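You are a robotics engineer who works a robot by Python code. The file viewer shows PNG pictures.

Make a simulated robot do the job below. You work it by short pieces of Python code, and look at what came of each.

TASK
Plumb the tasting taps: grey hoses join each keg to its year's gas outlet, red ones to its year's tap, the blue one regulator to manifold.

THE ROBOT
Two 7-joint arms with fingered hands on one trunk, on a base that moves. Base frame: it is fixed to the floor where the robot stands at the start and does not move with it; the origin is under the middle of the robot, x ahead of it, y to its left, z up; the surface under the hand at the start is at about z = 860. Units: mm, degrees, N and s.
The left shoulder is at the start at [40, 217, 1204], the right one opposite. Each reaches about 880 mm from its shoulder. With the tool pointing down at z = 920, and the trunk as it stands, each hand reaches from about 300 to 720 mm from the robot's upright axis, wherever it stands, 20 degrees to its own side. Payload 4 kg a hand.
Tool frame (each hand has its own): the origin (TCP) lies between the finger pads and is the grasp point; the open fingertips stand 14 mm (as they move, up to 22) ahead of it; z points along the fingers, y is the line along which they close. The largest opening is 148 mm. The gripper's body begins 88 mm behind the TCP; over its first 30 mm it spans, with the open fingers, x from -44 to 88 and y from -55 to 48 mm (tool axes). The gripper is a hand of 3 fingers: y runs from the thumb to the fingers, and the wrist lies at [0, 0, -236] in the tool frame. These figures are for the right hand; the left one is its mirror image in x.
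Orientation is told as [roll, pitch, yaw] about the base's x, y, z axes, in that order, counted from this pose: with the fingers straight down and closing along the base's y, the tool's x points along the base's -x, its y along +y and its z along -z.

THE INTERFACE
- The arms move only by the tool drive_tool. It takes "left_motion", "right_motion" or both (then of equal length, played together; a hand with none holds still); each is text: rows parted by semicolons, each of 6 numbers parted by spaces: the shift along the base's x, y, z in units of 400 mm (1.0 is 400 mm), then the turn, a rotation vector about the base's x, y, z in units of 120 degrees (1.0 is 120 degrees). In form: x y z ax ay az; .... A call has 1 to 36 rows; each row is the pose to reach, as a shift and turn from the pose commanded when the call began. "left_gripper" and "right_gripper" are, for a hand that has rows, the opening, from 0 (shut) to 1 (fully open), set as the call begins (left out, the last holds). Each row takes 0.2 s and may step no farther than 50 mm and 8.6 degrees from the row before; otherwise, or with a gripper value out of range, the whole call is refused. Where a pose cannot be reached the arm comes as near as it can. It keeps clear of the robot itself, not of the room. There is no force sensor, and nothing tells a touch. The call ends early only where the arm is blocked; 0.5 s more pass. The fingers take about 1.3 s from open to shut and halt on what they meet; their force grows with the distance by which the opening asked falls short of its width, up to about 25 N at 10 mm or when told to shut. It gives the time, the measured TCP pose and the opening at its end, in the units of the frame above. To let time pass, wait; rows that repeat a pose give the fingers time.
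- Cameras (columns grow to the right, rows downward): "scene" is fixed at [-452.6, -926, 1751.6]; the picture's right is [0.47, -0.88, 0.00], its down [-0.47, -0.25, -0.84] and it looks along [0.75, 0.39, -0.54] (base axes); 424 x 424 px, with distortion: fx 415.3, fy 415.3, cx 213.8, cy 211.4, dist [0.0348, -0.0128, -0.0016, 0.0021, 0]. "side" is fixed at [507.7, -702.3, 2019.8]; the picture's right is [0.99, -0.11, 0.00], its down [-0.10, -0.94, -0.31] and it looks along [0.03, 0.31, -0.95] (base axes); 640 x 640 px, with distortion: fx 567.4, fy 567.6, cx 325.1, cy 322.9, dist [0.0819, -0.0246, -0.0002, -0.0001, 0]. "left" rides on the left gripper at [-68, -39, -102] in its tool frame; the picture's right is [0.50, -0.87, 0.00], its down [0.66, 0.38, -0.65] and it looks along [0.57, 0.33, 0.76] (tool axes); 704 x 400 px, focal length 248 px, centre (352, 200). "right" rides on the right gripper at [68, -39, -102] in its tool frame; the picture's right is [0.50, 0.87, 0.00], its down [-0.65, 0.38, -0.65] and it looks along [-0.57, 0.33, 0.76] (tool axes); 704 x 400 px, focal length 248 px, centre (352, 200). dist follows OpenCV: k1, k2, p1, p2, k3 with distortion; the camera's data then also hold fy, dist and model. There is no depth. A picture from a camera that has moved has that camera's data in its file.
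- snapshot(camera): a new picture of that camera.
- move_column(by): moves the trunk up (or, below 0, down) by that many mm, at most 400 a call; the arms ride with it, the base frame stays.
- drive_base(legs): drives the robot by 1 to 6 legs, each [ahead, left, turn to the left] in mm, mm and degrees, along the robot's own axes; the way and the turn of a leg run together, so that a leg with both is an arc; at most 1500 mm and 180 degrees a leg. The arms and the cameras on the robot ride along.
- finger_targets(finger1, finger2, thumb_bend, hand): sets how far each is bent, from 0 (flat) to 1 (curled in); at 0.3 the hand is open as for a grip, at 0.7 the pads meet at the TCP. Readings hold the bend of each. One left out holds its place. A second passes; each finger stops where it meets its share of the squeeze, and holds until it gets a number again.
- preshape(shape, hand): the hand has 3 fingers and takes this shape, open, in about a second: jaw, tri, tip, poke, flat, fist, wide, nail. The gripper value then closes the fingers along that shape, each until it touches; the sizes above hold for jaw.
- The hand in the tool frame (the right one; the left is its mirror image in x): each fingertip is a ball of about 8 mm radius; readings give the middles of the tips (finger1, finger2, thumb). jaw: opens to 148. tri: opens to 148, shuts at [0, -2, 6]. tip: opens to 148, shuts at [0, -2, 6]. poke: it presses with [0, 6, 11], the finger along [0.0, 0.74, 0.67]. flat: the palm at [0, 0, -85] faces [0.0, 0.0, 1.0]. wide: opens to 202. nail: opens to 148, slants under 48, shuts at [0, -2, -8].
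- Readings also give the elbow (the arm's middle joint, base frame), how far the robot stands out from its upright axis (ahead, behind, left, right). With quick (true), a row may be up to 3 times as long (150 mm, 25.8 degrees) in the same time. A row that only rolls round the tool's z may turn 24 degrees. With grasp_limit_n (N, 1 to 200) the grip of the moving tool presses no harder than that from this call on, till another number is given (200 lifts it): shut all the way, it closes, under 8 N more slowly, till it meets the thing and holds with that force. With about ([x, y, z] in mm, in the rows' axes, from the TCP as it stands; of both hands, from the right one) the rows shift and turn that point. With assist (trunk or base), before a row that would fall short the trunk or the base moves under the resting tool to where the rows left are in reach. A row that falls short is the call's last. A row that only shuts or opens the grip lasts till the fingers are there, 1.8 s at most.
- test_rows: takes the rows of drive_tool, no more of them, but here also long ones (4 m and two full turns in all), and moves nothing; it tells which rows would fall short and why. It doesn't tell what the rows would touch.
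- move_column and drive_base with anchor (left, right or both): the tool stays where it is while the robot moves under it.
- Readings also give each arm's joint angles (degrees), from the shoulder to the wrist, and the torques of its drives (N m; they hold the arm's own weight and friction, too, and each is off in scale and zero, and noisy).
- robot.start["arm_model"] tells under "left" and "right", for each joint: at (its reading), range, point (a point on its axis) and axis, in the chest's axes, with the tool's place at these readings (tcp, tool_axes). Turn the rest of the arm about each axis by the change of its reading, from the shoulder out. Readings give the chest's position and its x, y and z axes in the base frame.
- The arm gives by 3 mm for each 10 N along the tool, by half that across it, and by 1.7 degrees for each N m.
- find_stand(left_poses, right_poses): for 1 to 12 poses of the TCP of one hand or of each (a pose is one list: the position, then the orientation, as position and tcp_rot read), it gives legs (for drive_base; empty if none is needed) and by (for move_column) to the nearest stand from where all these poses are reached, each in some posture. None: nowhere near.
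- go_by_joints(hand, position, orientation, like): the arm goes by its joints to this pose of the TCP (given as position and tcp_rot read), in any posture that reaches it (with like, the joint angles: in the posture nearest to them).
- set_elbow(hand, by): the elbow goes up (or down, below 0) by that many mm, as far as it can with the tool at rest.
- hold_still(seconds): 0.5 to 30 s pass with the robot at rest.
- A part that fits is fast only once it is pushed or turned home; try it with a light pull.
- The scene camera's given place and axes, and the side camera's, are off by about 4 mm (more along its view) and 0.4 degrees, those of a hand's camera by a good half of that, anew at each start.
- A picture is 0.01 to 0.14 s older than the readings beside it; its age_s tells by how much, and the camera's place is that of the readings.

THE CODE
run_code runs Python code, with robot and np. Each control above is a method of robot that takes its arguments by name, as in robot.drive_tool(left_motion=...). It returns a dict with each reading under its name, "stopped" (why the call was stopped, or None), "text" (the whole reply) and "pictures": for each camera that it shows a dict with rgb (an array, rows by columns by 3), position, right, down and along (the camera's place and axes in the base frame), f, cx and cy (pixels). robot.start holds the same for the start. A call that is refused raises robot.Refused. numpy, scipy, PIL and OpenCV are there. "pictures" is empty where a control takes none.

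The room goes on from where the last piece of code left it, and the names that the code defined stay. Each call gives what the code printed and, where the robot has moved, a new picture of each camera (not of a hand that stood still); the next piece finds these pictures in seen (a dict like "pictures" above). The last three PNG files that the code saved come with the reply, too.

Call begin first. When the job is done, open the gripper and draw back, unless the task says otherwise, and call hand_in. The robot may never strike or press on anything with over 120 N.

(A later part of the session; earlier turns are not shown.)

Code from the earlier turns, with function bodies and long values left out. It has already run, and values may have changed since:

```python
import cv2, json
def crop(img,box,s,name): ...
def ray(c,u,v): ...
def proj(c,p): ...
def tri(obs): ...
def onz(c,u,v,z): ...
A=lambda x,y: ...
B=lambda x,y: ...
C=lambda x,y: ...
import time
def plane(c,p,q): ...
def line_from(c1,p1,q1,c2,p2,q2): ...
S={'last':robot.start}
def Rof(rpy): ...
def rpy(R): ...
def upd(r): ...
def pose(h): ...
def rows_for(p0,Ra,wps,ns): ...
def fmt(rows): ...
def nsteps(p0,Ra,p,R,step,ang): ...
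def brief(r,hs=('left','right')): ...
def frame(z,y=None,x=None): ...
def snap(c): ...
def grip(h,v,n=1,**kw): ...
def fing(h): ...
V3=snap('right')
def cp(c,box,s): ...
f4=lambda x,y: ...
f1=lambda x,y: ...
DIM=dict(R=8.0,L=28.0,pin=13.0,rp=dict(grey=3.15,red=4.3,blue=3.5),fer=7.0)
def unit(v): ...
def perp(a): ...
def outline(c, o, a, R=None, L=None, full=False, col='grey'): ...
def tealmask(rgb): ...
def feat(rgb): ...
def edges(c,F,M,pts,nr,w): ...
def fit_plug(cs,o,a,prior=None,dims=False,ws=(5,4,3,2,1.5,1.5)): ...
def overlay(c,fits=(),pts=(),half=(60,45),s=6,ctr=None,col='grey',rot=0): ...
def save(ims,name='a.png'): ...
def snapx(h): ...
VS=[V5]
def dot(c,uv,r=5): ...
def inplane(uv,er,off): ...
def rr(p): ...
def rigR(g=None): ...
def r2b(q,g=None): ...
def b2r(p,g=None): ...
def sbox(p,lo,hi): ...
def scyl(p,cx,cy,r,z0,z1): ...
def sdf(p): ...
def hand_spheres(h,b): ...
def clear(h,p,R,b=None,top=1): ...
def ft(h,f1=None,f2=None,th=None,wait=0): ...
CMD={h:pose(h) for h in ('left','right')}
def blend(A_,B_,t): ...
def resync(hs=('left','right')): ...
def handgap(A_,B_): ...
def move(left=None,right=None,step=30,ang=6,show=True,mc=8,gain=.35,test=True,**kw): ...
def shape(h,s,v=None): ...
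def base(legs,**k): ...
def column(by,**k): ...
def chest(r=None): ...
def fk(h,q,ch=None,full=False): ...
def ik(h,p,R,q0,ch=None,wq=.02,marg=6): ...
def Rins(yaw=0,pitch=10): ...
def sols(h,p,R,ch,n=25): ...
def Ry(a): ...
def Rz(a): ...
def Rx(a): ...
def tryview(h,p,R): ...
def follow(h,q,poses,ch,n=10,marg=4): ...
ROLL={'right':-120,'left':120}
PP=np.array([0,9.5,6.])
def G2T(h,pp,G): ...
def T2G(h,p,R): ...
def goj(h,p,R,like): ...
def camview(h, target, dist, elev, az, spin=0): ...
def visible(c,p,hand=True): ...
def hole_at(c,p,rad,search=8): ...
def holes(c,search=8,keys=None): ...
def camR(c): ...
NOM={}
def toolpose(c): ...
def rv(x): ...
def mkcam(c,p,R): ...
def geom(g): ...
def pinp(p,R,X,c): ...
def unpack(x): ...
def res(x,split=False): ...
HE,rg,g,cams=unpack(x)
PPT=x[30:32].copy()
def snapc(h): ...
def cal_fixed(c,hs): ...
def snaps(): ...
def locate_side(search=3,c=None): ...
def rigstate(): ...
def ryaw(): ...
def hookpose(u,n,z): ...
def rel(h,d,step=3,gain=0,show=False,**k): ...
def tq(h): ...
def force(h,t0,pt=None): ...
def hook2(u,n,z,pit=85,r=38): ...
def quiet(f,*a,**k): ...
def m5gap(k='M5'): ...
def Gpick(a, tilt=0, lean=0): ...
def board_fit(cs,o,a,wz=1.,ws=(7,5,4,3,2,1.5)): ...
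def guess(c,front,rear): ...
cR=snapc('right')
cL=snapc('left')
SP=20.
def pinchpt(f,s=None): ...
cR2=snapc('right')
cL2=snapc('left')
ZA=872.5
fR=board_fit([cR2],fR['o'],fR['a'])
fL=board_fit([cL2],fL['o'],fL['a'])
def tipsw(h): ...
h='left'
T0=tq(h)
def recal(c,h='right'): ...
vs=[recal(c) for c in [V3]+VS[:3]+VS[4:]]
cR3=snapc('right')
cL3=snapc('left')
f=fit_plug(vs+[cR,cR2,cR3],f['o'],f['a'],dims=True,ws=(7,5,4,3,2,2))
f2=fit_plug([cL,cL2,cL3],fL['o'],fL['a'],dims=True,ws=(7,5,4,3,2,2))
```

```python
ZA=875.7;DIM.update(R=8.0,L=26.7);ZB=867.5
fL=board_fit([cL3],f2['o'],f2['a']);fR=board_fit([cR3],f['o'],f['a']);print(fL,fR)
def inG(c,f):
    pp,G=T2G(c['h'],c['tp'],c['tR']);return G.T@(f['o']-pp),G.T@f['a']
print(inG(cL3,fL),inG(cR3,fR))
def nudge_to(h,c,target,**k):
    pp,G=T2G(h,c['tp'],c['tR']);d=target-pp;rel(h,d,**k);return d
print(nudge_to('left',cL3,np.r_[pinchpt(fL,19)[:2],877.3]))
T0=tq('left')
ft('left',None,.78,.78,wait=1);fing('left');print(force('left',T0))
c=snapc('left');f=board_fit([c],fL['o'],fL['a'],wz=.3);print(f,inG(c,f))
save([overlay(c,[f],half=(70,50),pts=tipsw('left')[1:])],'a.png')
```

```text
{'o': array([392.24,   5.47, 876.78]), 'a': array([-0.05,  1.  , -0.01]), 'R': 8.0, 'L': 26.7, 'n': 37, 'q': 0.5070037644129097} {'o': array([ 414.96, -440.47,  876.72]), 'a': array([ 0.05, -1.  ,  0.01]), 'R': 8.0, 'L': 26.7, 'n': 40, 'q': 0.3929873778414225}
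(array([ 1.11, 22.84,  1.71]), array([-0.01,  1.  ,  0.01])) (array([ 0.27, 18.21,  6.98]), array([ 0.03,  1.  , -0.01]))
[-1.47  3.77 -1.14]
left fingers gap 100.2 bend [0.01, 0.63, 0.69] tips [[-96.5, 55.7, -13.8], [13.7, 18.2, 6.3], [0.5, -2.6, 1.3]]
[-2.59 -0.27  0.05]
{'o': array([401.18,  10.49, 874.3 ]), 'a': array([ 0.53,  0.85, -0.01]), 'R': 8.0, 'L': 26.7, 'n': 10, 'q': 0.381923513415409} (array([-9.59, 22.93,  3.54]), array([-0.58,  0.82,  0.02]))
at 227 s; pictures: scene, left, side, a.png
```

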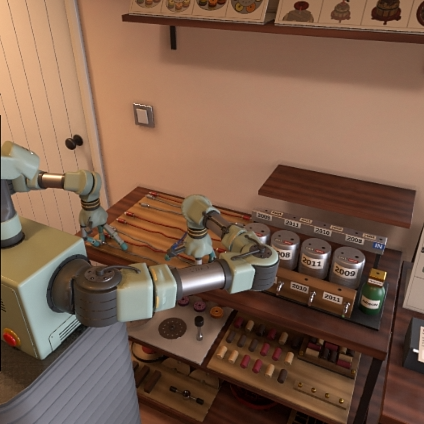

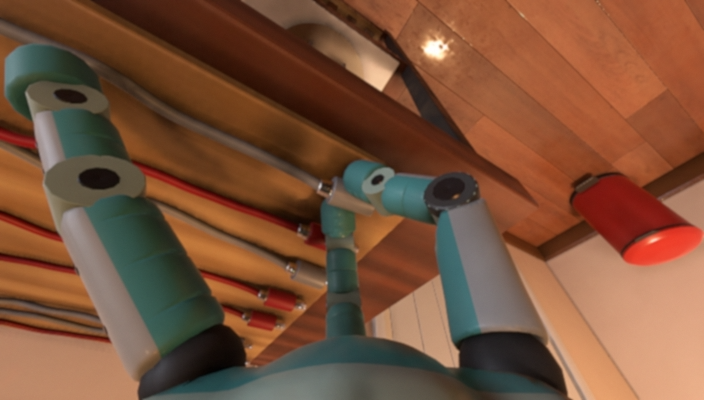

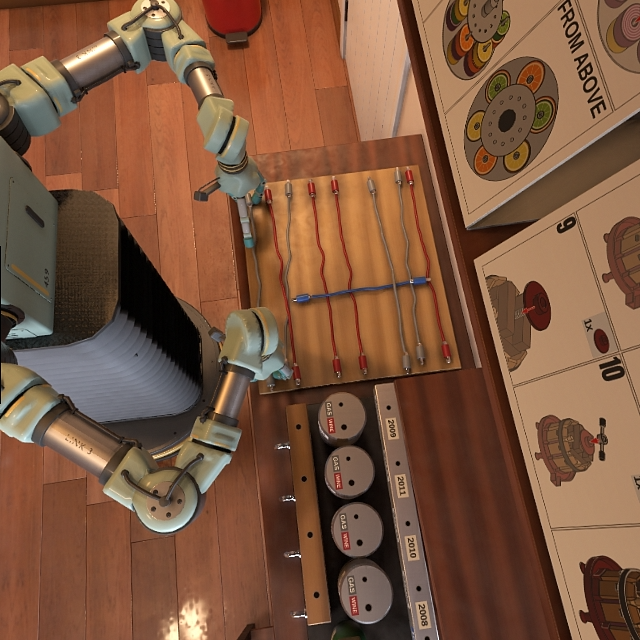

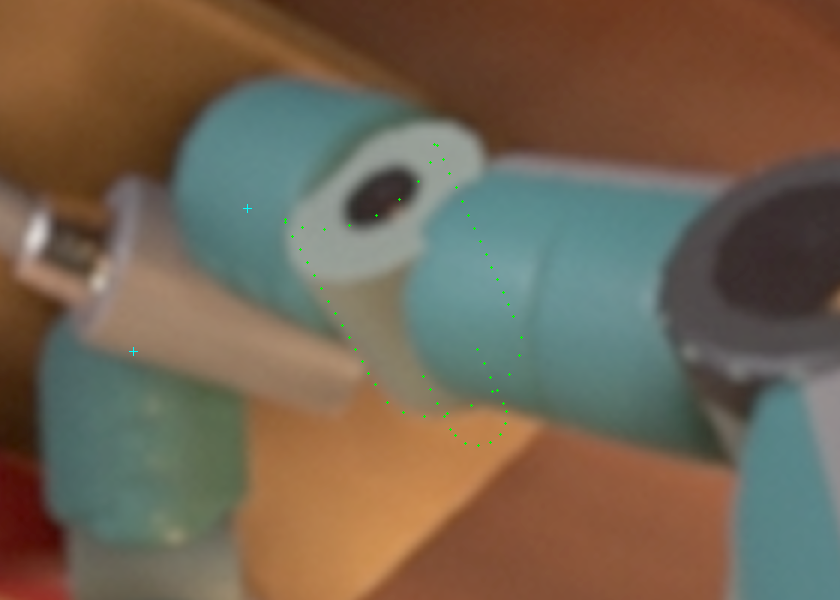

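```python
ft('left',None,.60,.60,wait=.5);fing('left')
rel('left',[0,0,6]);shape_=None
ft('left',0.0,.615,.61,wait=.5);fing('left')
cL3=snapc('left');cR3=snapc('right')
crop(cL3['rgb'],(280,120,460,260),4,'a.png');crop(cR3['rgb'],(240,110,420,250),4,'b.png')
s=snaps()
for p in [(777,97),(957,902),(155,1018)]: print(onz(*C(*p),868))
crop(s['rgb'],(220,140,480,410),3,'c.png')
```

```text
left fingers gap 110.0 bend [0.01, 0.64, 0.6] tips [[-96.5, 55.7, -13.8], [13.3, 16.0, 2.3], [-0.3, -19.8, 2.8]]
left fingers gap 113.3 bend [0.01, 0.61, 0.61] tips [[-96.5, 55.7, -13.8], [20.8, 12.5, 6.0], [-0.1, -24.8, 5.8]]
[795.37  41.53 868.  ]
[ 814.4  -446.11  868.  ]
[ 395.83 -463.1   868.  ]
at 232 s; pictures: scene, left, side, a.png, b.png, c.png
```

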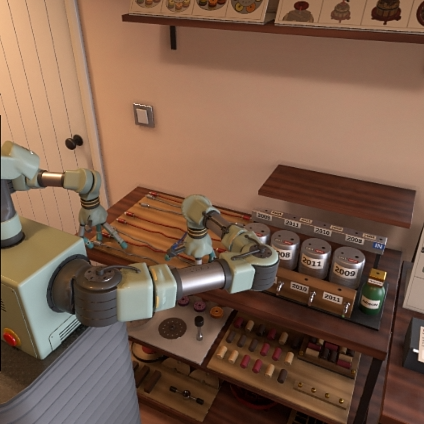

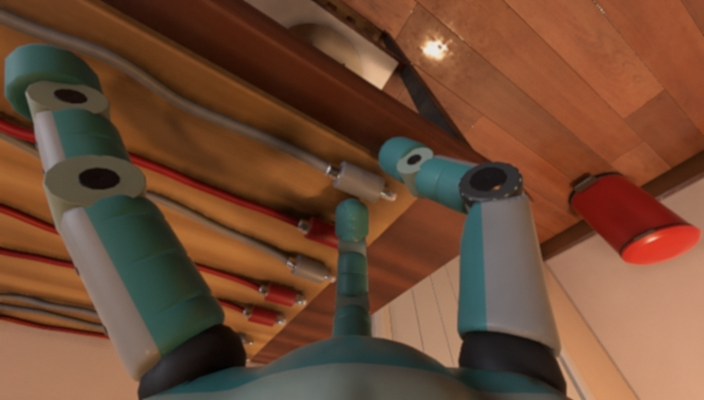

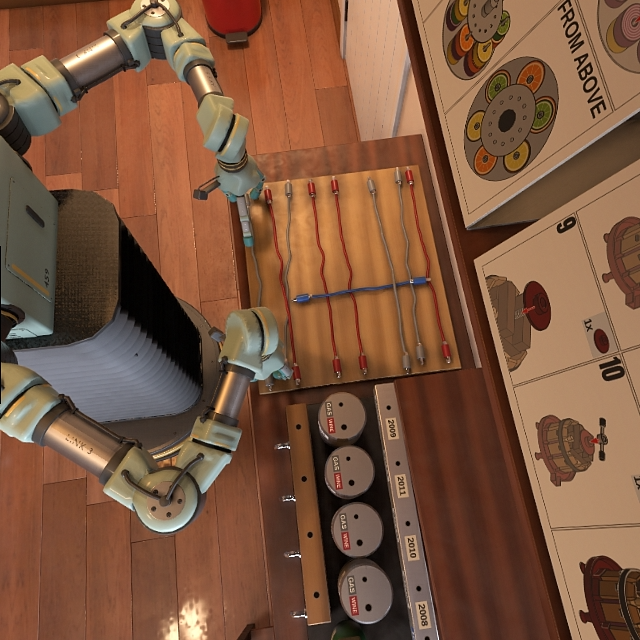

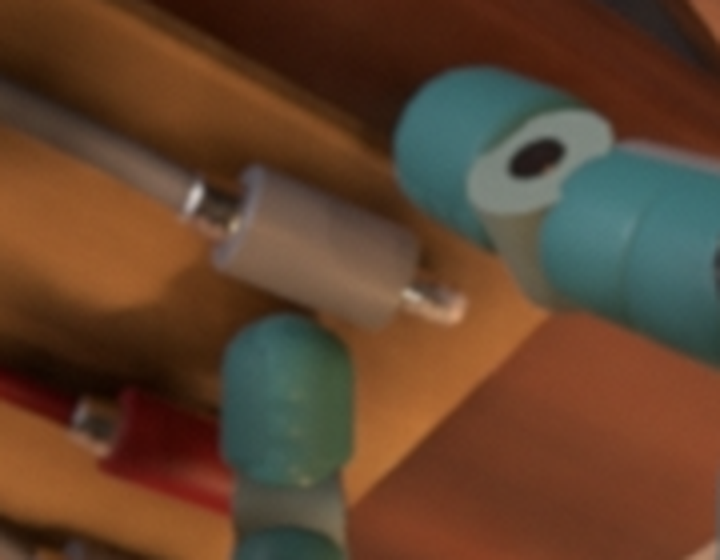

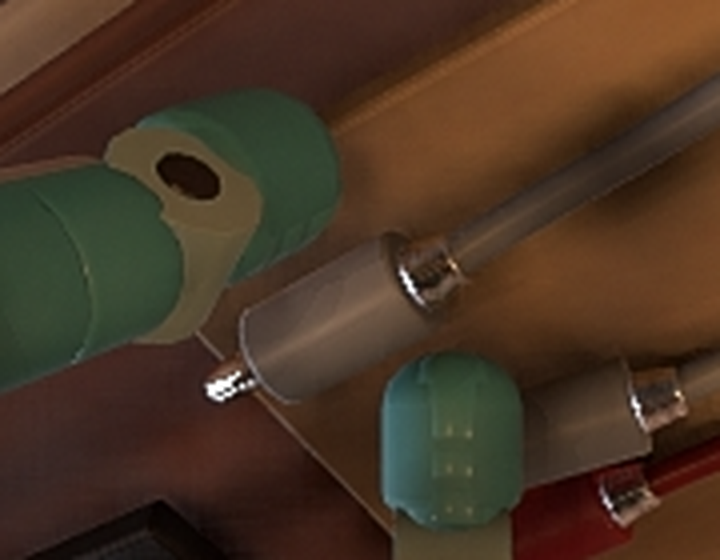

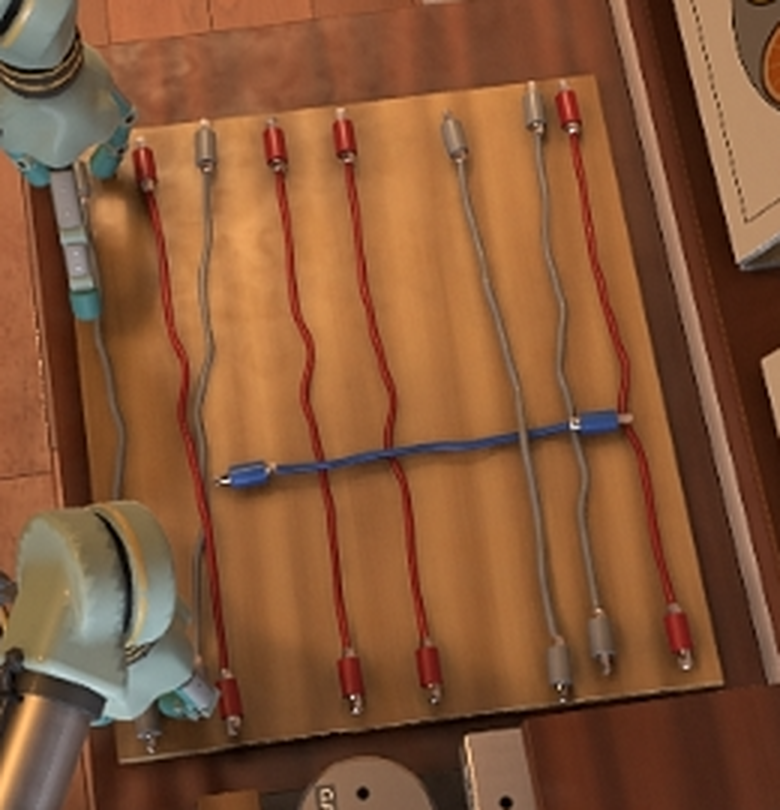

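```python
fL=board_fit([cL3],*guess(cL3,(280+395/4,120+282/4),(280+238/4,120+215/4)));print(fL,inG(cL3,fL))
f=board_fit([cR3],*guess(cR3,(240+265/4,110+358/4),(240+410/4,110+275/4)),wz=.05);print(f,inG(cR3,f))
pp,G=T2G('left',*CMD['left'])
move(left=G2T('left',np.r_[pinchpt(fL,19)[:2],884],Gpick(fL['a'])),mc=None,step=4)
c=snapc('left');fL=board_fit([c],fL['o'],fL['a']);print(inG(c,fL))
print(nudge_to('left',c,np.r_[pinchpt(fL,19)[:2],878.0]))
T0=tq('left')
ft('left',None,.645,.635);fing('left')
ft('left',None,.72,.655,wait=.5);fing('left');print(force('left',T0))
c=snapc('left');f=board_fit([c],fL['o'],fL['a'],wz=.3);print(f,inG(c,f))
save([overlay(c,[f],half=(70,50),pts=tipsw('left')[1:])],'a.png')
```

```text
{'o': array([394.49,  -3.44, 878.66]), 'a': array([-0.12,  0.99,  0.  ]), 'R': 8.0, 'L': 26.7, 'n': 46, 'q': 0.5385534537137477} (array([-2.01,  9.35,  3.86]), array([0.07, 1.  , 0.  ]))
{'o': array([ 417.75, -446.34,  877.69]), 'a': array([ 0.07, -1.  ,  0.02]), 'R': 8.0, 'L': 26.7, 'n': 46, 'q': 0.4365211200591758} (array([ 3.14, 24.06,  6.  ]), array([ 0.06,  1.  , -0.01]))
left [398.4 -31.9 889.9] [  -0.1    0.2 -113.2] gap 113.3 q [  84   41  -87  114  122 -111   85] elb [ 280  222 1126]
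(array([-0.61, 19.19,  5.56]), array([0.01, 1.  , 0.  ]))
[ 0.7  0.3 -5.3]
left fingers gap 110.8 bend [0.01, 0.64, 0.64] tips [[-96.5, 55.7, -13.8], [15.6, 10.6, 5.9], [-0.3, -20.4, 6.1]]
left fingers gap 107.9 bend [0.01, 0.69, 0.64] tips [[-96.5, 55.7, -13.8], [6.0, 8.9, 6.2], [0.0, -17.0, 5.1]]
[-0.52  0.51  0.7 ]
{'o': array([402.58,  -3.74, 872.77]), 'a': array([ 0.09,  1.  , -0.01]), 'R': 8.0, 'L': 26.7, 'n': 21, 'q': 0.5290661020165335} (array([-8.41, 18.59,  6.03]), array([-0.21,  0.98,  0.01]))
at 236 s; pictures: scene, left, side, a.png
```

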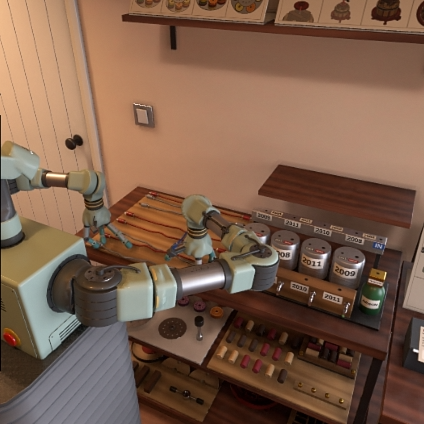

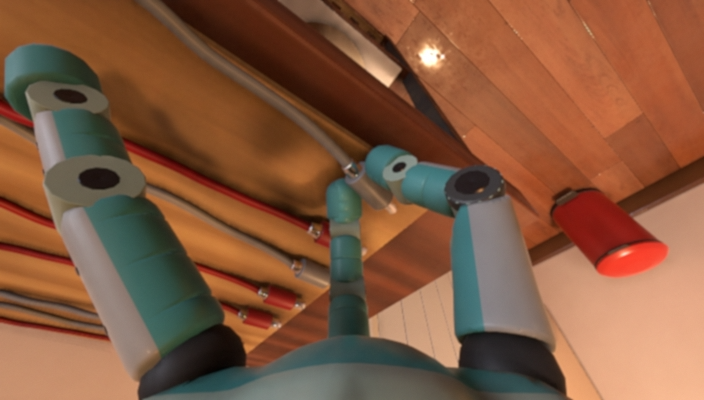

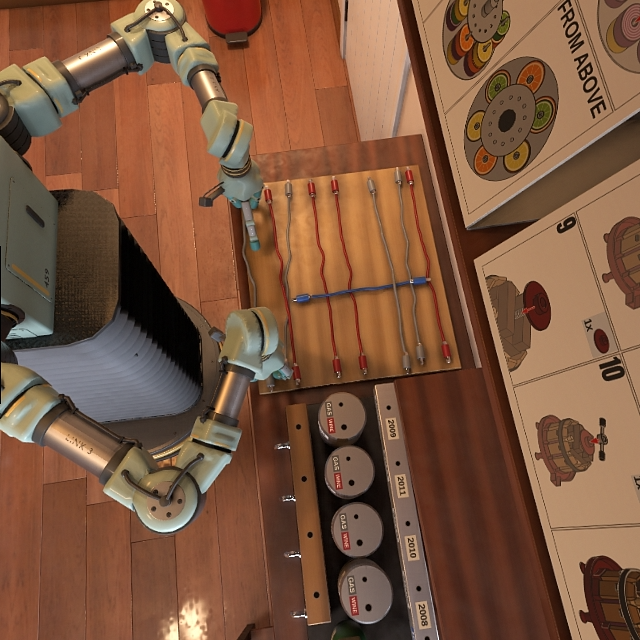

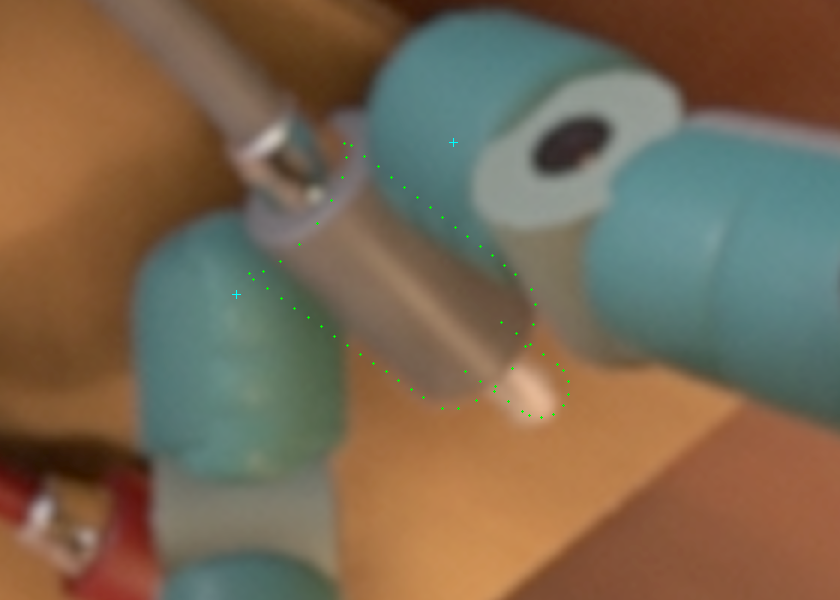

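```python
def fromG(c,o,a):
    pp,G=T2G(c['h'],c['tp'],c['tR']);return pp+G@np.array(o,float),G@unit(a)
def tipsG(h,c=None):
    t=np.array(c['tips'] if c is not None else S['last'][h+'_fingertips']);return t@Rz(ROLL[h]).T-PP
def held_fit(c,o=None,a=None,ws=(7,5,4,3,2,1.5),wp=.7):
    h=c['h'];t=tipsG(h,c)[1:];pp,G=T2G(h,c['tp'],c['tR']);mid=pp+G@t.mean(0)
    def pr(o,a): d=mid-o;return (d-a*(d@a))*wp
    best=None;ax=unit(t[0]-t[1]);ax*=np.sign(ax[0]);d0=unit(np.cross([0,0,1.],ax))
    starts=[(o,a)] if o is not None else []
    if o is None:
        for s in (15,19,23):
            for pit in (-15,0,15,30):
                aa=G@unit(d0*np.cos(np.radians(pit))+np.array([0,0,1.])*np.sin(np.radians(pit)));starts.append((mid+aa*s,aa))
    F=feat(c['rgb'])
    for o_,a_ in starts:
        f=fit_plug([c],o_,a_,prior=pr,ws=ws);sc_=f['n']*(1-f['q']**2)-np.sum(pr(f['o'],f['a'])**2)
        if best is None or sc_>best[0]: best=(sc_,f)
    f=best[1];f['s']=float((f['o']-mid)@f['a']);f['off']=G.T@(pr(f['o'],f['a'])/wp);f['og'],f['ag']=inG(c,f);return f
def showf(f): print('og',f['og'],'ag',f['ag'],'s',round(f['s'],1),'off',f['off'],'n',f['n'],'q',round(f['q'],2))
print(tipsG('left')[1:].tolist())
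ft('left',None,None,.675,wait=.5);fing('left');print(tipsG('left')[1:].round(1).tolist())
c1=snapc('left');f1_=held_fit(c1);showf(f1_)
rel('left',[0,-3,25],step=5);fing('left')
c2=snapc('left');f2_=held_fit(c2);showf(f2_)
save([overlay(c1,[f1_],half=(60,50),pts=[]),overlay(c2,[f2_],half=(60,50))],'a.png')
```

```text
[[-10.707626093681505, -8.753847577293365, 0.20000000000000018], [14.72243186433546, -1.0000000000000036, -0.9000000000000004]]
left fingers gap 105.5 bend [0.01, 0.67, 0.69] tips [[-96.5, 55.7, -13.8], [6.2, 12.4, 6.4], [0.0, -12.2, 6.6]]
[[-13.8, -10.3, 0.4], [10.6, -3.4, 0.6]]
og [-8.7  12.88  2.64] ag [-0.35  0.93  0.1 ] s 21.1 off [-0.28 -0.09 -0.14] n 14 q 0.15
left fingers gap 105.4 bend [0.01, 0.67, 0.69] tips [[-96.5, 55.7, -13.8], [6.2, 12.4, 6.4], [0.0, -12.2, 6.6]]
og [-40.71  36.98  46.09] ag [-0.53  0.58  0.62] s 74.3 off [-0.02 -0.96  0.87] n 36 q 0.36
at 239 s; pictures: scene, left, side, a.png
```

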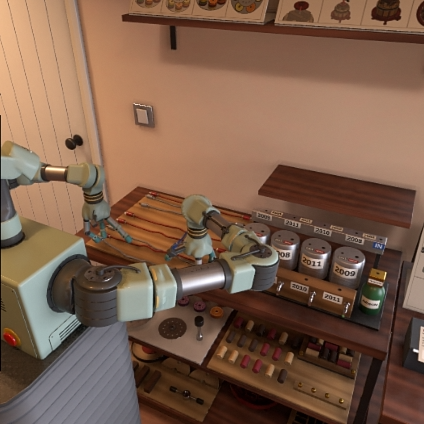

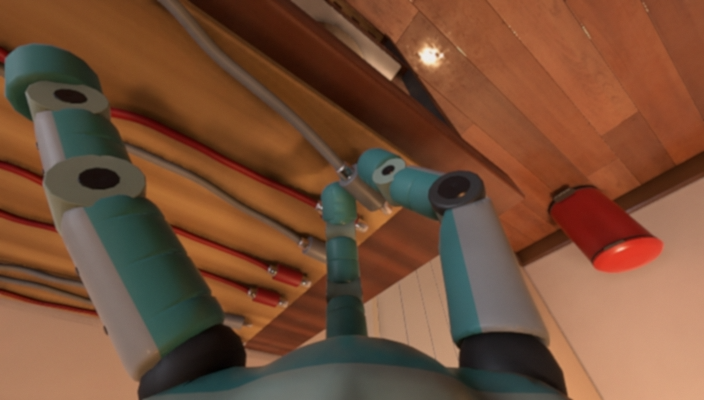

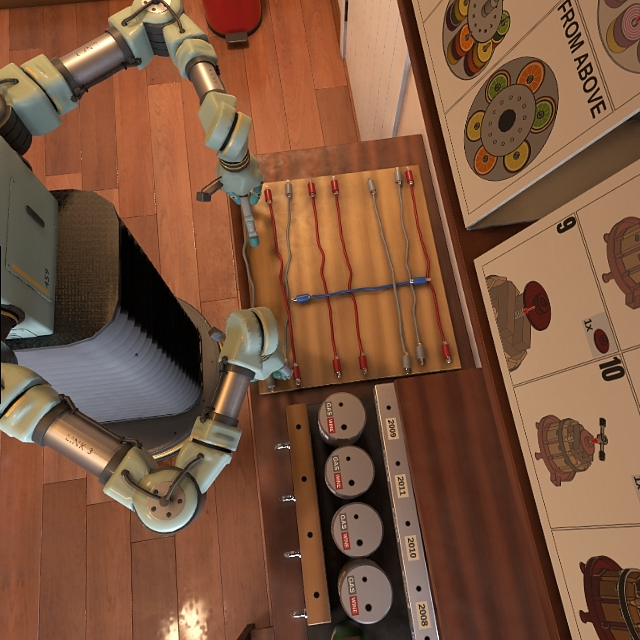

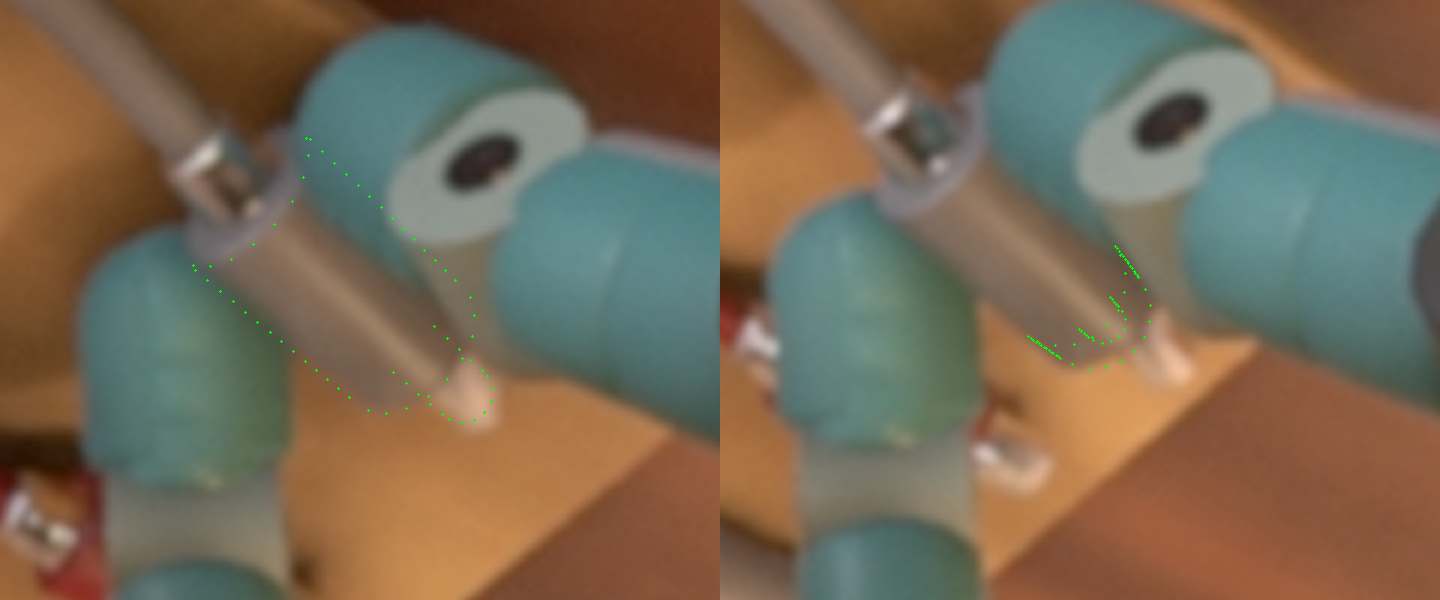

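```python
c=snapc('right');fR=board_fit([c],fR['o']+[2,-3,0],fR['a'],ws=(10,8,6,4,3,2,1.5));print(fR,inG(c,fR))
im0=overlay(c,[fR],half=(60,50))
move(right=G2T('right',np.r_[pinchpt(fR,19.5)[:2],884],Gpick(fR['a'],5)),mc=None,step=4)
c=snapc('right');fR=board_fit([c],fR['o'],fR['a']);print(inG(c,fR),fR['n'])
im1=overlay(c,[fR],half=(60,50));save([im0,im1])
```

```text
{'o': array([ 420.43, -444.04,  876.81]), 'a': array([ 0.06, -1.  ,  0.01]), 'R': 8.0, 'L': 26.7, 'n': 26, 'q': 0.5964854959082863} (array([ 5.81, 21.7 ,  6.92]), array([ 0.04,  1.  , -0.  ]))
right [ 417.5 -415.5  888.2] [ -2.4  -4.3 -56.8] gap 113.4 q [  83   41  -85  110  123 -119   76] elb [ 285 -640 1122]
(array([-2.44, 19.45,  8.7 ]), array([-0.26,  0.96,  0.08])) 20
at 241 s; pictures: scene, right, side, a.png
```

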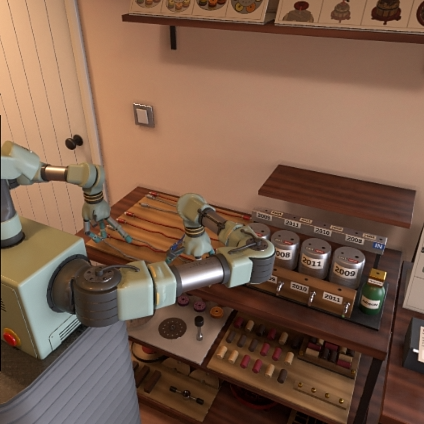

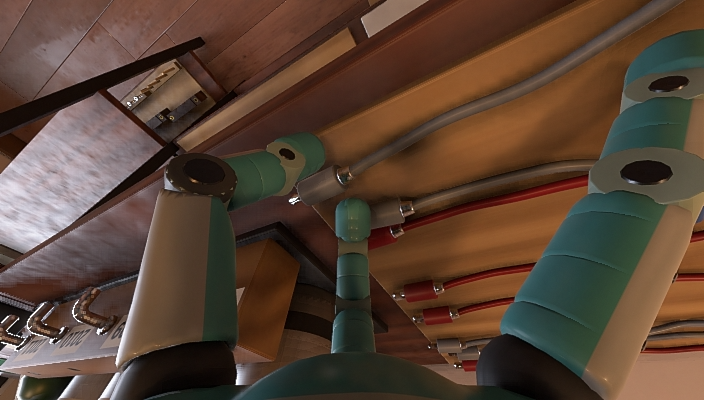

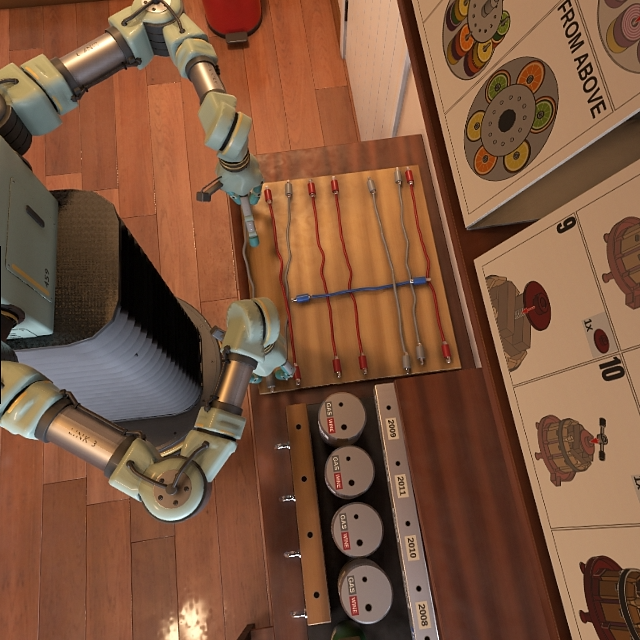

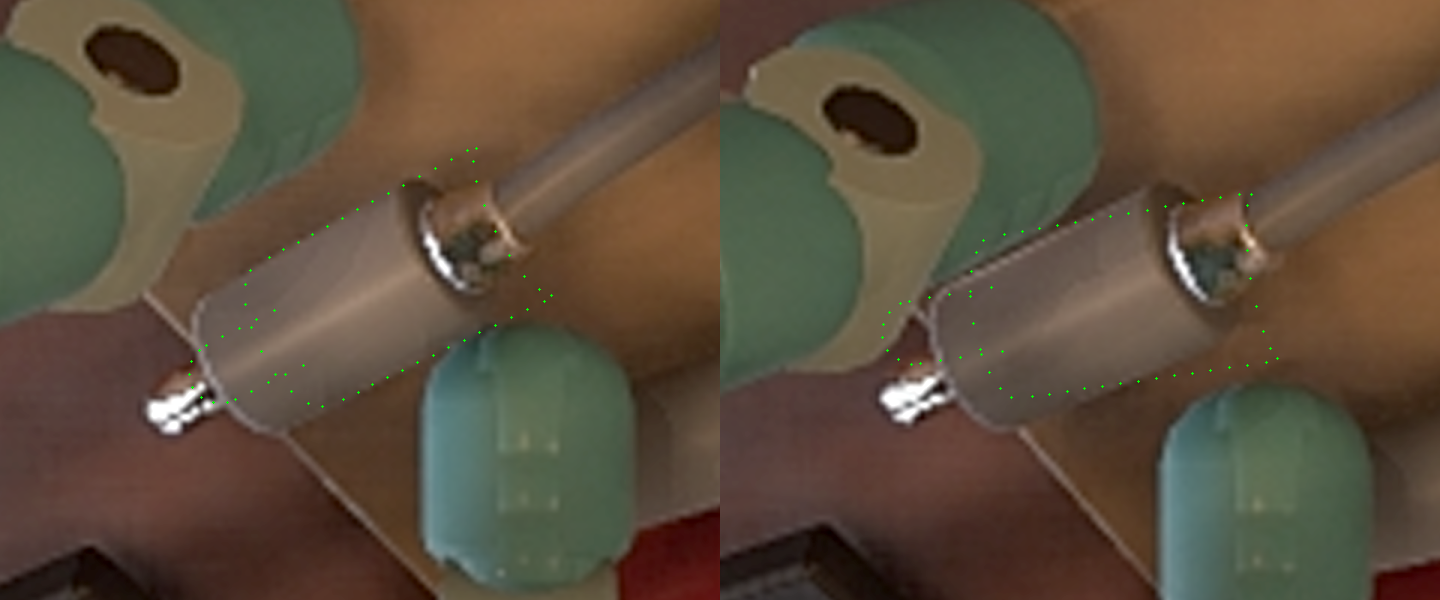

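```python
def prep(c):
    if 'GT' not in c:
        F=feat(c['rgb']);gx=np.gradient(F,axis=1);gy=np.gradient(F,axis=0)
        c['GT']=np.stack([(gx*gx).sum(2),(gx*gy).sum(2),(gy*gy).sum(2)],2);c['TM']=tealmask(c['rgb'])
    return c
def nrm(v): return v/np.linalg.norm(v,axis=-1,keepdims=True)
def model_pts(c,O,Aa,col):
    R,L,rp,pl=DIM['R'],DIM['L'],DIM['rp'][col],DIM['pin'];W=c['position']-O;hh=(W*Aa).sum(1,keepdims=True);wp=W-hh*Aa;D=np.linalg.norm(wp,axis=1,keepdims=True)
    e1=wp/D;e2=np.cross(Aa,e1);al=np.arccos(np.minimum(1,R/D));Pn=[];Tn=[];Wt=[];one=np.ones(len(O))
    for sg in (1,-1):
        n=np.cos(al)*e1+sg*np.sin(al)*e2
        for s in np.linspace(1.5,L-1.5,11): Pn.append(O-Aa*s+R*n);Tn.append(Aa);Wt.append(one)
        for s in np.linspace(3,pl-rp,3): Pn.append(O+Aa*s+sg*rp*e2);Tn.append(Aa);Wt.append(one*.7*(s*D[:,0]>-hh[:,0]*7))
        for s in (2,5): Pn.append(O-Aa*(L+s)+sg*(4.7-s*.1)*e2);Tn.append(Aa);Wt.append(one*.7)
    for s in (0,L):
        for t in np.linspace(-1.35,1.35,9):
            Pn.append(O-Aa*s+R*(np.cos(t)*e1+np.sin(t)*e2));Tn.append(-np.sin(t)*e1+np.cos(t)*e2);Wt.append(one)
    for s,sg in ((0,1),(L,-1)):
        for t in (-2.2,-1.85,1.85,2.2):
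            Pn.append(O-Aa*s+R*(np.cos(t)*e1+np.sin(t)*e2));Tn.append(-np.sin(t)*e1+np.cos(t)*e2);Wt.append(one*((hh[:,0]+s)*sg>0))
    v=nrm(W-Aa*(pl-rp));e3=nrm(Aa-v*(Aa*v).sum(1,keepdims=True))
    for t in np.linspace(-1.1,1.1,5):
        Pn.append(O+Aa*(pl-rp)+rp*(np.cos(t)*e3+np.sin(t)*e2));Tn.append(-np.sin(t)*e3+np.cos(t)*e2);Wt.append(one*.8)
    for t in (-.8,0,.8):
        Pn.append(O-Aa*(L+DIM['fer'])+4*(np.cos(t)*e1+np.sin(t)*e2));Tn.append(-np.sin(t)*e1+np.cos(t)*e2);Wt.append(one*.7)
    return np.stack(Pn,1),np.stack(Tn,1),np.stack(Wt,1)
def px(c,X):
    q=(X-c['position'])@camR(c);return np.stack([q[...,0]/q[...,2]*c['f']+c['cx'],q[...,1]/q[...,2]*c['f']+c['cy']],-1)
def score(c,O,Aa,col):
    prep(c);X,T,W=model_pts(c,O,Aa,col);u=px(c,X);t=nrm(px(c,X+T*.2)-u)
    u32=u.astype(np.float32);g=cv2.remap(c['GT'].astype(np.float32),u32[...,0],u32[...,1],cv2.INTER_LINEAR);m=cv2.remap(c['TM'].astype(np.uint8),u32[...,0],u32[...,1],cv2.INTER_NEAREST)>0
    gn=np.sqrt(np.maximum(0,g[...,0]*t[...,1]**2-2*g[...,1]*t[...,0]*t[...,1]+g[...,2]*t[...,0]**2));gt=np.sqrt(np.maximum(0,g[...,0]*t[...,0]**2+2*g[...,1]*t[...,0]*t[...,1]+g[...,2]*t[...,1]**2))
    e=np.maximum(gn-gt,0);v=e/(e+.05);v=np.where(m,.5*v+.1,v)
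    return (v*W).sum(1)
def search(cs,par,sig,col='grey',pen=None,N=4000,iters=9,seed=0):
    rg=np.random.default_rng(seed);sig=np.array(sig,float);X=rg.normal(size=(N*3,len(sig)))*sig
    def ev(X):
        O,Aa=par(X);s=sum(score(c,O,Aa,col) for c in cs)-.25*((X/sig)**2).sum(1)
        return s-(pen(O,Aa) if pen else 0)
    s=ev(X)
    for it in range(iters):
        k=np.argsort(-s)[:max(8,160>>it//1 if it<5 else 8)];E=X[k];sc_=.35*.68**it
        Y=E[rg.integers(len(E),size=N)]+rg.normal(size=(N,len(sig)))*sig*sc_*rg.uniform(.2,1,size=(N,1))
        X=np.vstack([E,Y]);s=np.r_[s[k],ev(Y)]
    i=s.argmax();O,Aa=par(X[i:i+1]);return dict(o=O[0],a=Aa[0],x=X[i],sc=float(s[i])/len(cs))
def board_find(cs,o,a,col='grey',sp=5,sa=8,z=None,sz=1.,spit=2):
    y0=np.arctan2(a[1],a[0]);m=np.array(o,float)-unit(a)*13;z=ZA if z is None else z
    def par(X):
        y=y0+np.radians(X[:,3]);p=np.radians(X[:,4]);Aa=np.stack([np.cos(y)*np.cos(p),np.sin(y)*np.cos(p),np.sin(p)],1)
        return np.stack([m[0]+X[:,0],m[1]+X[:,1],z+X[:,2]],1)+Aa*13,Aa
    return search(cs,par,[sp,sp,sz,sa,spit],col,pen=lambda O,Aa:.3*((O[:,2]-13*Aa[:,2]-z)/sz)**2)
def held_find(c,col='grey',cs=None,s0=20,yaw0=0,pit0=5,ss=3,sy=10,spit=10):
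    h=c['h'];t=tipsG(h,c)[1:];pp,G=T2G(h,c['tp'],c['tR']);mid=t.mean(0);ax=unit(t[0]-t[1]);ax*=np.sign(ax[0]);y0=np.arctan2(-ax[1],ax[0])+np.radians(yaw0)
    def par(X):
        y=y0+np.radians(X[:,3]);p=np.radians(pit0+X[:,4]);Ag=np.stack([np.sin(y)*np.cos(p),np.cos(y)*np.cos(p),np.sin(p)],1)
        Og=mid+X[:,0:1]*ax+X[:,1:2]*np.array([0,0,1.])+Ag*(s0+X[:,2:3]);return pp+Og@G.T,Ag@G.T
    f=search(cs or [c],par,[1.,2.,ss,sy,spit],col);f['og'],f['ag']=inG(c,f);f['s']=s0+f['x'][2];return f
def showf(f): print('og',f['og'],'ag',f['ag'],'s',round(f['s'],1),'x',f['x'],'score',round(f['sc'],1))
def overlay(c,fits=(),pts=(),half=(60,45),s=6,ctr=None,col='grey',rot=0):
    if ctr is None: ctr=proj(c,fits[0]['o']-fits[0]['a']*8) if len(fits) else proj(c,pts[0])
    x0=int(round(ctr[0]-half[0]));y0=int(round(ctr[1]-half[1]))
    Mx=np.array([[s,0,(.5-x0)*s-.5],[0,s,(.5-y0)*s-.5]],float)
    im=cv2.warpAffine(c['rgb'],Mx,(2*half[0]*s,2*half[1]*s),flags=cv2.INTER_CUBIC);im=(255*(im/255.)**.75).astype(np.uint8)
    T=lambda uv:tuple(int(round(z)) for z in Mx@np.r_[uv,1])
    for f in fits:
        X,_,W=model_pts(c,f['o'][None],f['a'][None],col)
        for uv in proj(c,X[0][W[0]>0]): cv2.circle(im,T(uv),1,(0,255,0),-1)
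    for p in pts: cv2.drawMarker(im,T(proj(c,p)),(0,255,255),cv2.MARKER_CROSS,9,1)
    return np.ascontiguousarray(np.rot90(im,rot))
DIM['pin']=13.5
t0=time.time();fR=board_find([c],[420,-448,876],[.05,-1,0],spit=6,sz=2);print(fR,inG(c,fR),time.time()-t0)
f2_=held_find(c2);showf(f2_)
save([overlay(c,[fR],half=(60,50)),overlay(c2,[f2_],half=(60,50))])
```

```text
{'o': array([ 421.49, -452.  ,  875.04]), 'a': array([ 0.12, -0.99,  0.02]), 'x': array([ 0.54, -4.09, -0.9 ,  4.2 ,  1.06]), 'sc': 31.233055529094774} (array([ 1.73, 25.65,  9.89]), array([0.07, 1.  , 0.07])) 1.3992621898651123
og [-9.13 13.72  2.64] ag [-0.36  0.93  0.03] s 22.0 x [ 0.5   1.38  1.96 -5.46 -3.03] score 22.1
at 241 s; pictures: a.png
```

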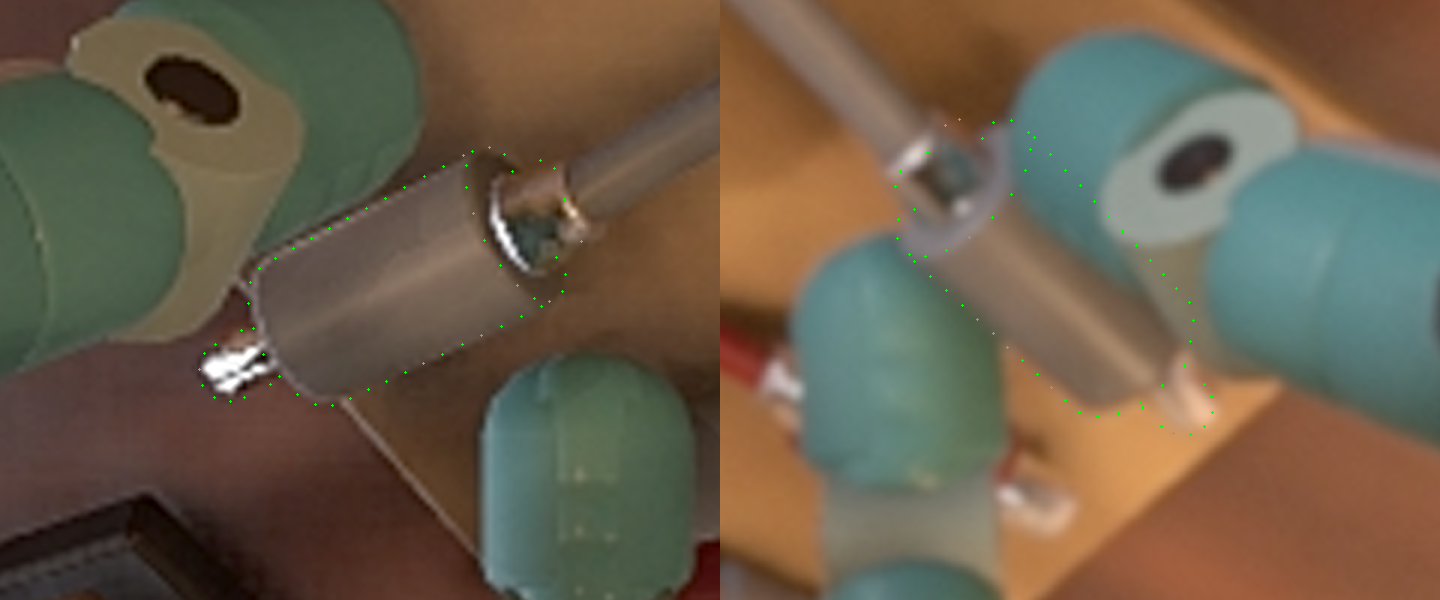

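```python
DIM['pin']=13.
move(right=G2T('right',np.r_[pinchpt(fR,20)[:2],884],Gpick(fR['a'],5)),mc=None,step=4,show=False)
c=snapc('right');fR=board_find([c],fR['o'],fR['a'],sp=2);print(inG(c,fR),fR['sc'])
T0=tq('right')
print(nudge_to('right',c,np.r_[pinchpt(fR,20)[:2],878.0]));print(force('right',T0))
ft('right',None,.645,.645);print(tipsG('right')[1:].round(1).tolist())
ft('right',None,.675,.685,wait=.5);fing('right');print(tipsG('right')[1:].round(1).tolist())
rel('right',[0,3,25],step=5);print(tipsG('right')[1:].round(1).tolist())
c=snapc('right');f=held_find(c);showf(f)
save([overlay(c,[f],half=(60,50))])
```

```text
(array([ 1.15, 18.87,  8.49]), array([-0.04,  1.  ,  0.07])) 35.01960581965107
[ 1.96  0.69 -4.63]
[-0.7  -1.    1.37]
[[18.6, 3.1, -0.4], [-15.2, -0.8, -0.1]]
right fingers gap 105.2 bend [0.01, 0.64, 0.67] tips [[97.1, 56.5, -14.1], [-15.4, 8.8, 8.0], [0.2, -12.1, 4.3]]
[[15.3, -0.6, 2.0], [-10.6, -3.6, -1.7]]
[[15.1, 1.2, 1.7], [-10.6, -3.6, -1.7]]
og [-2.33 17.36  3.48] ag [-0.18  0.98  0.02] s 19.1 x [-1.2   3.21 -0.9   0.37 -3.74] score 17.9
at 247 s; pictures: scene, right, side, a.png
```

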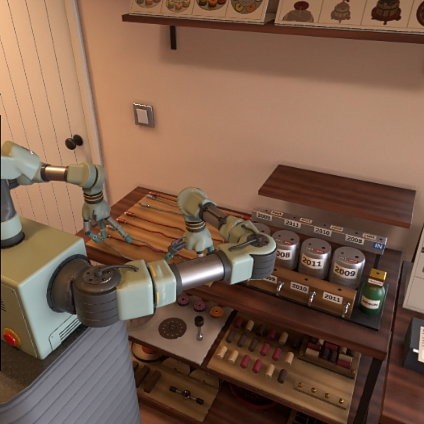

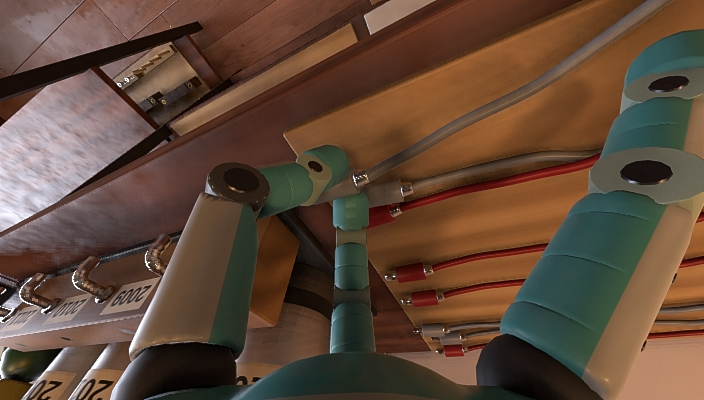

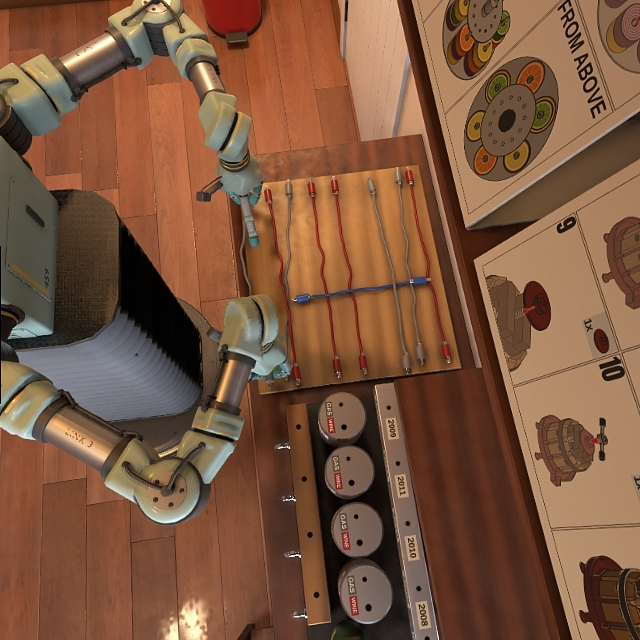

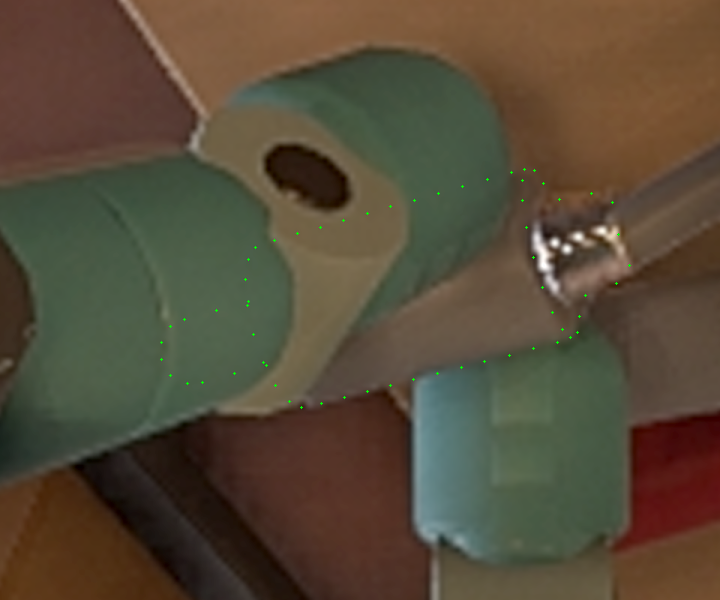

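```python
ims=[]
for f2,th in ((.70,None),(.72,.672)):
    ft('right',None,f2,th,wait=.5);print(tipsG('right')[1:].round(1).tolist(),S['last']['right_bend'])
    c=snapc('right');f=held_find(c);showf(f);ims.append(overlay(c,[f],half=(60,50)))
save(ims)
```

```text
[[17.4, -7.0, 4.1], [-9.3, -5.0, -0.2]] [0.01, 0.64, 0.69]
og [ 6.22 12.88  5.65] ag [0.21 0.98 0.  ] s 19.1 x [-1.8   3.9  -0.89  7.55 -4.74] score 23.0
[[9.9, -1.6, 2.5], [-15.0, 0.1, 1.1]] [0.01, 0.67, 0.66]
og [-3.23 16.8   5.12] ag [ 0.06  0.99 -0.09] s 17.5 x [ -1.67   4.99  -2.47  -0.56 -10.17] score 20.3
at 250 s; pictures: scene, right, side, a.png
```

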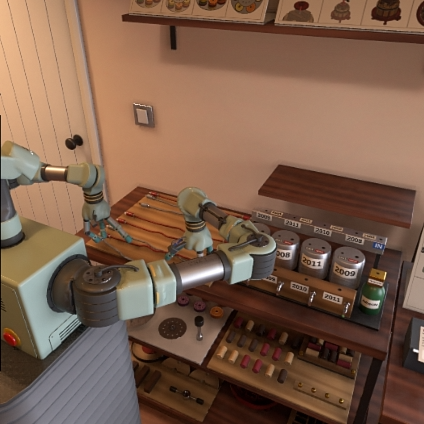

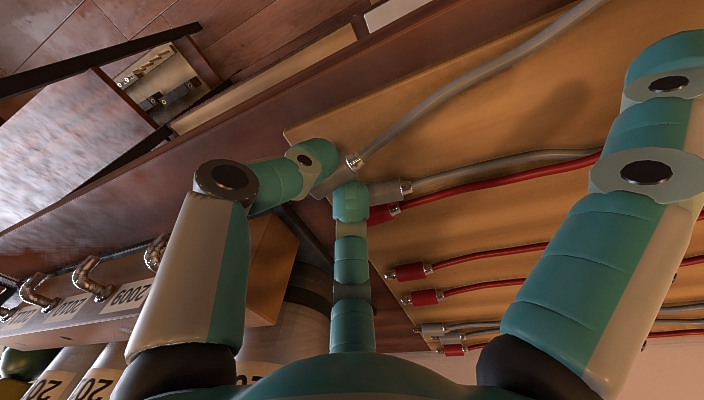

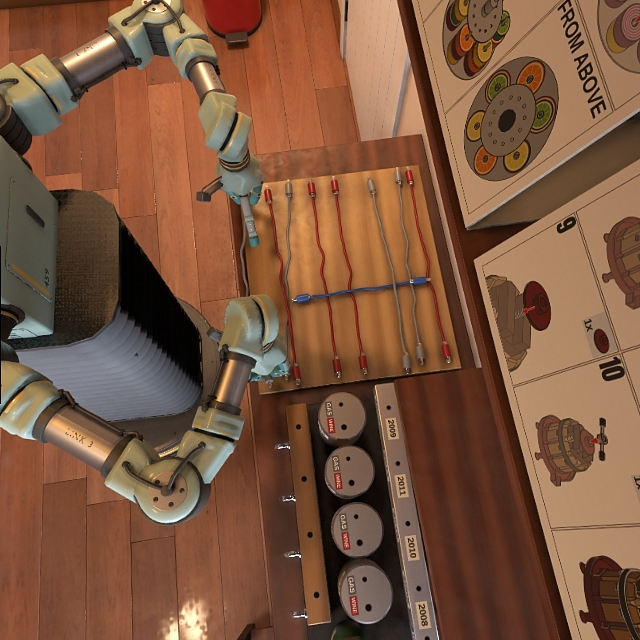

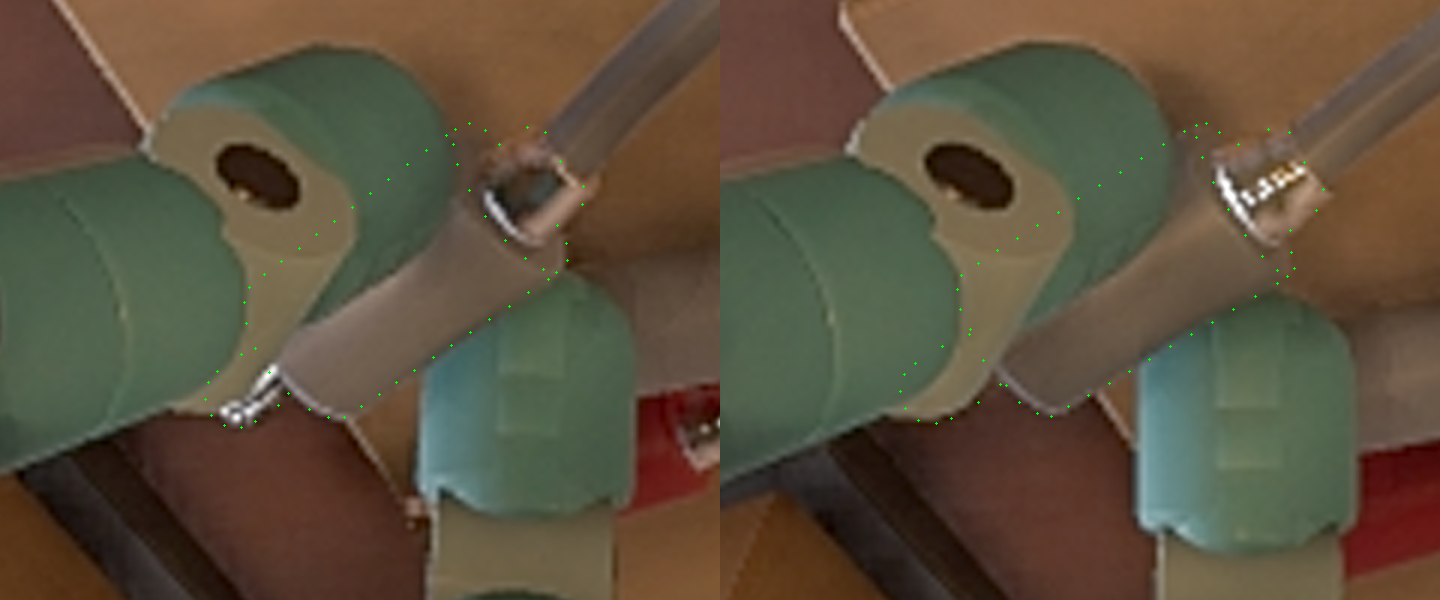

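```python
rel('right',[-4,0,-20],step=5)
ft('right',None,.60,.60);rel('right',[0,0,6]);ft('right',None,.615,.61)
c=snapc('right');pp,G=T2G('right',c['tp'],c['tR']);fR=board_find([c],pp+G@[0,18,0],G[:,1],sp=5,sa=12);print(inG(c,fR),fR['sc'],fR['a'])
im0=overlay(c,[fR],half=(60,50))
move(right=G2T('right',np.r_[pinchpt(fR,20.5)[:2],885],Gpick(fR['a'],0)),mc=None,step=4,show=False)
c=snapc('right');fR=board_find([c],fR['o'],fR['a'],sp=2);print(inG(c,fR),fR['sc'])
save([im0,overlay(c,[fR],half=(60,50))])
```

```text
(array([-3.85, 19.26, 15.67]), array([0.09, 0.99, 0.07])) 26.681876556454792 [ 0.21 -0.98  0.01]
(array([ 1.11, 20.36,  8.72]), array([-0.  ,  1.  , -0.02])) 36.19898862212283
at 256 s; pictures: scene, right, side, a.png
```

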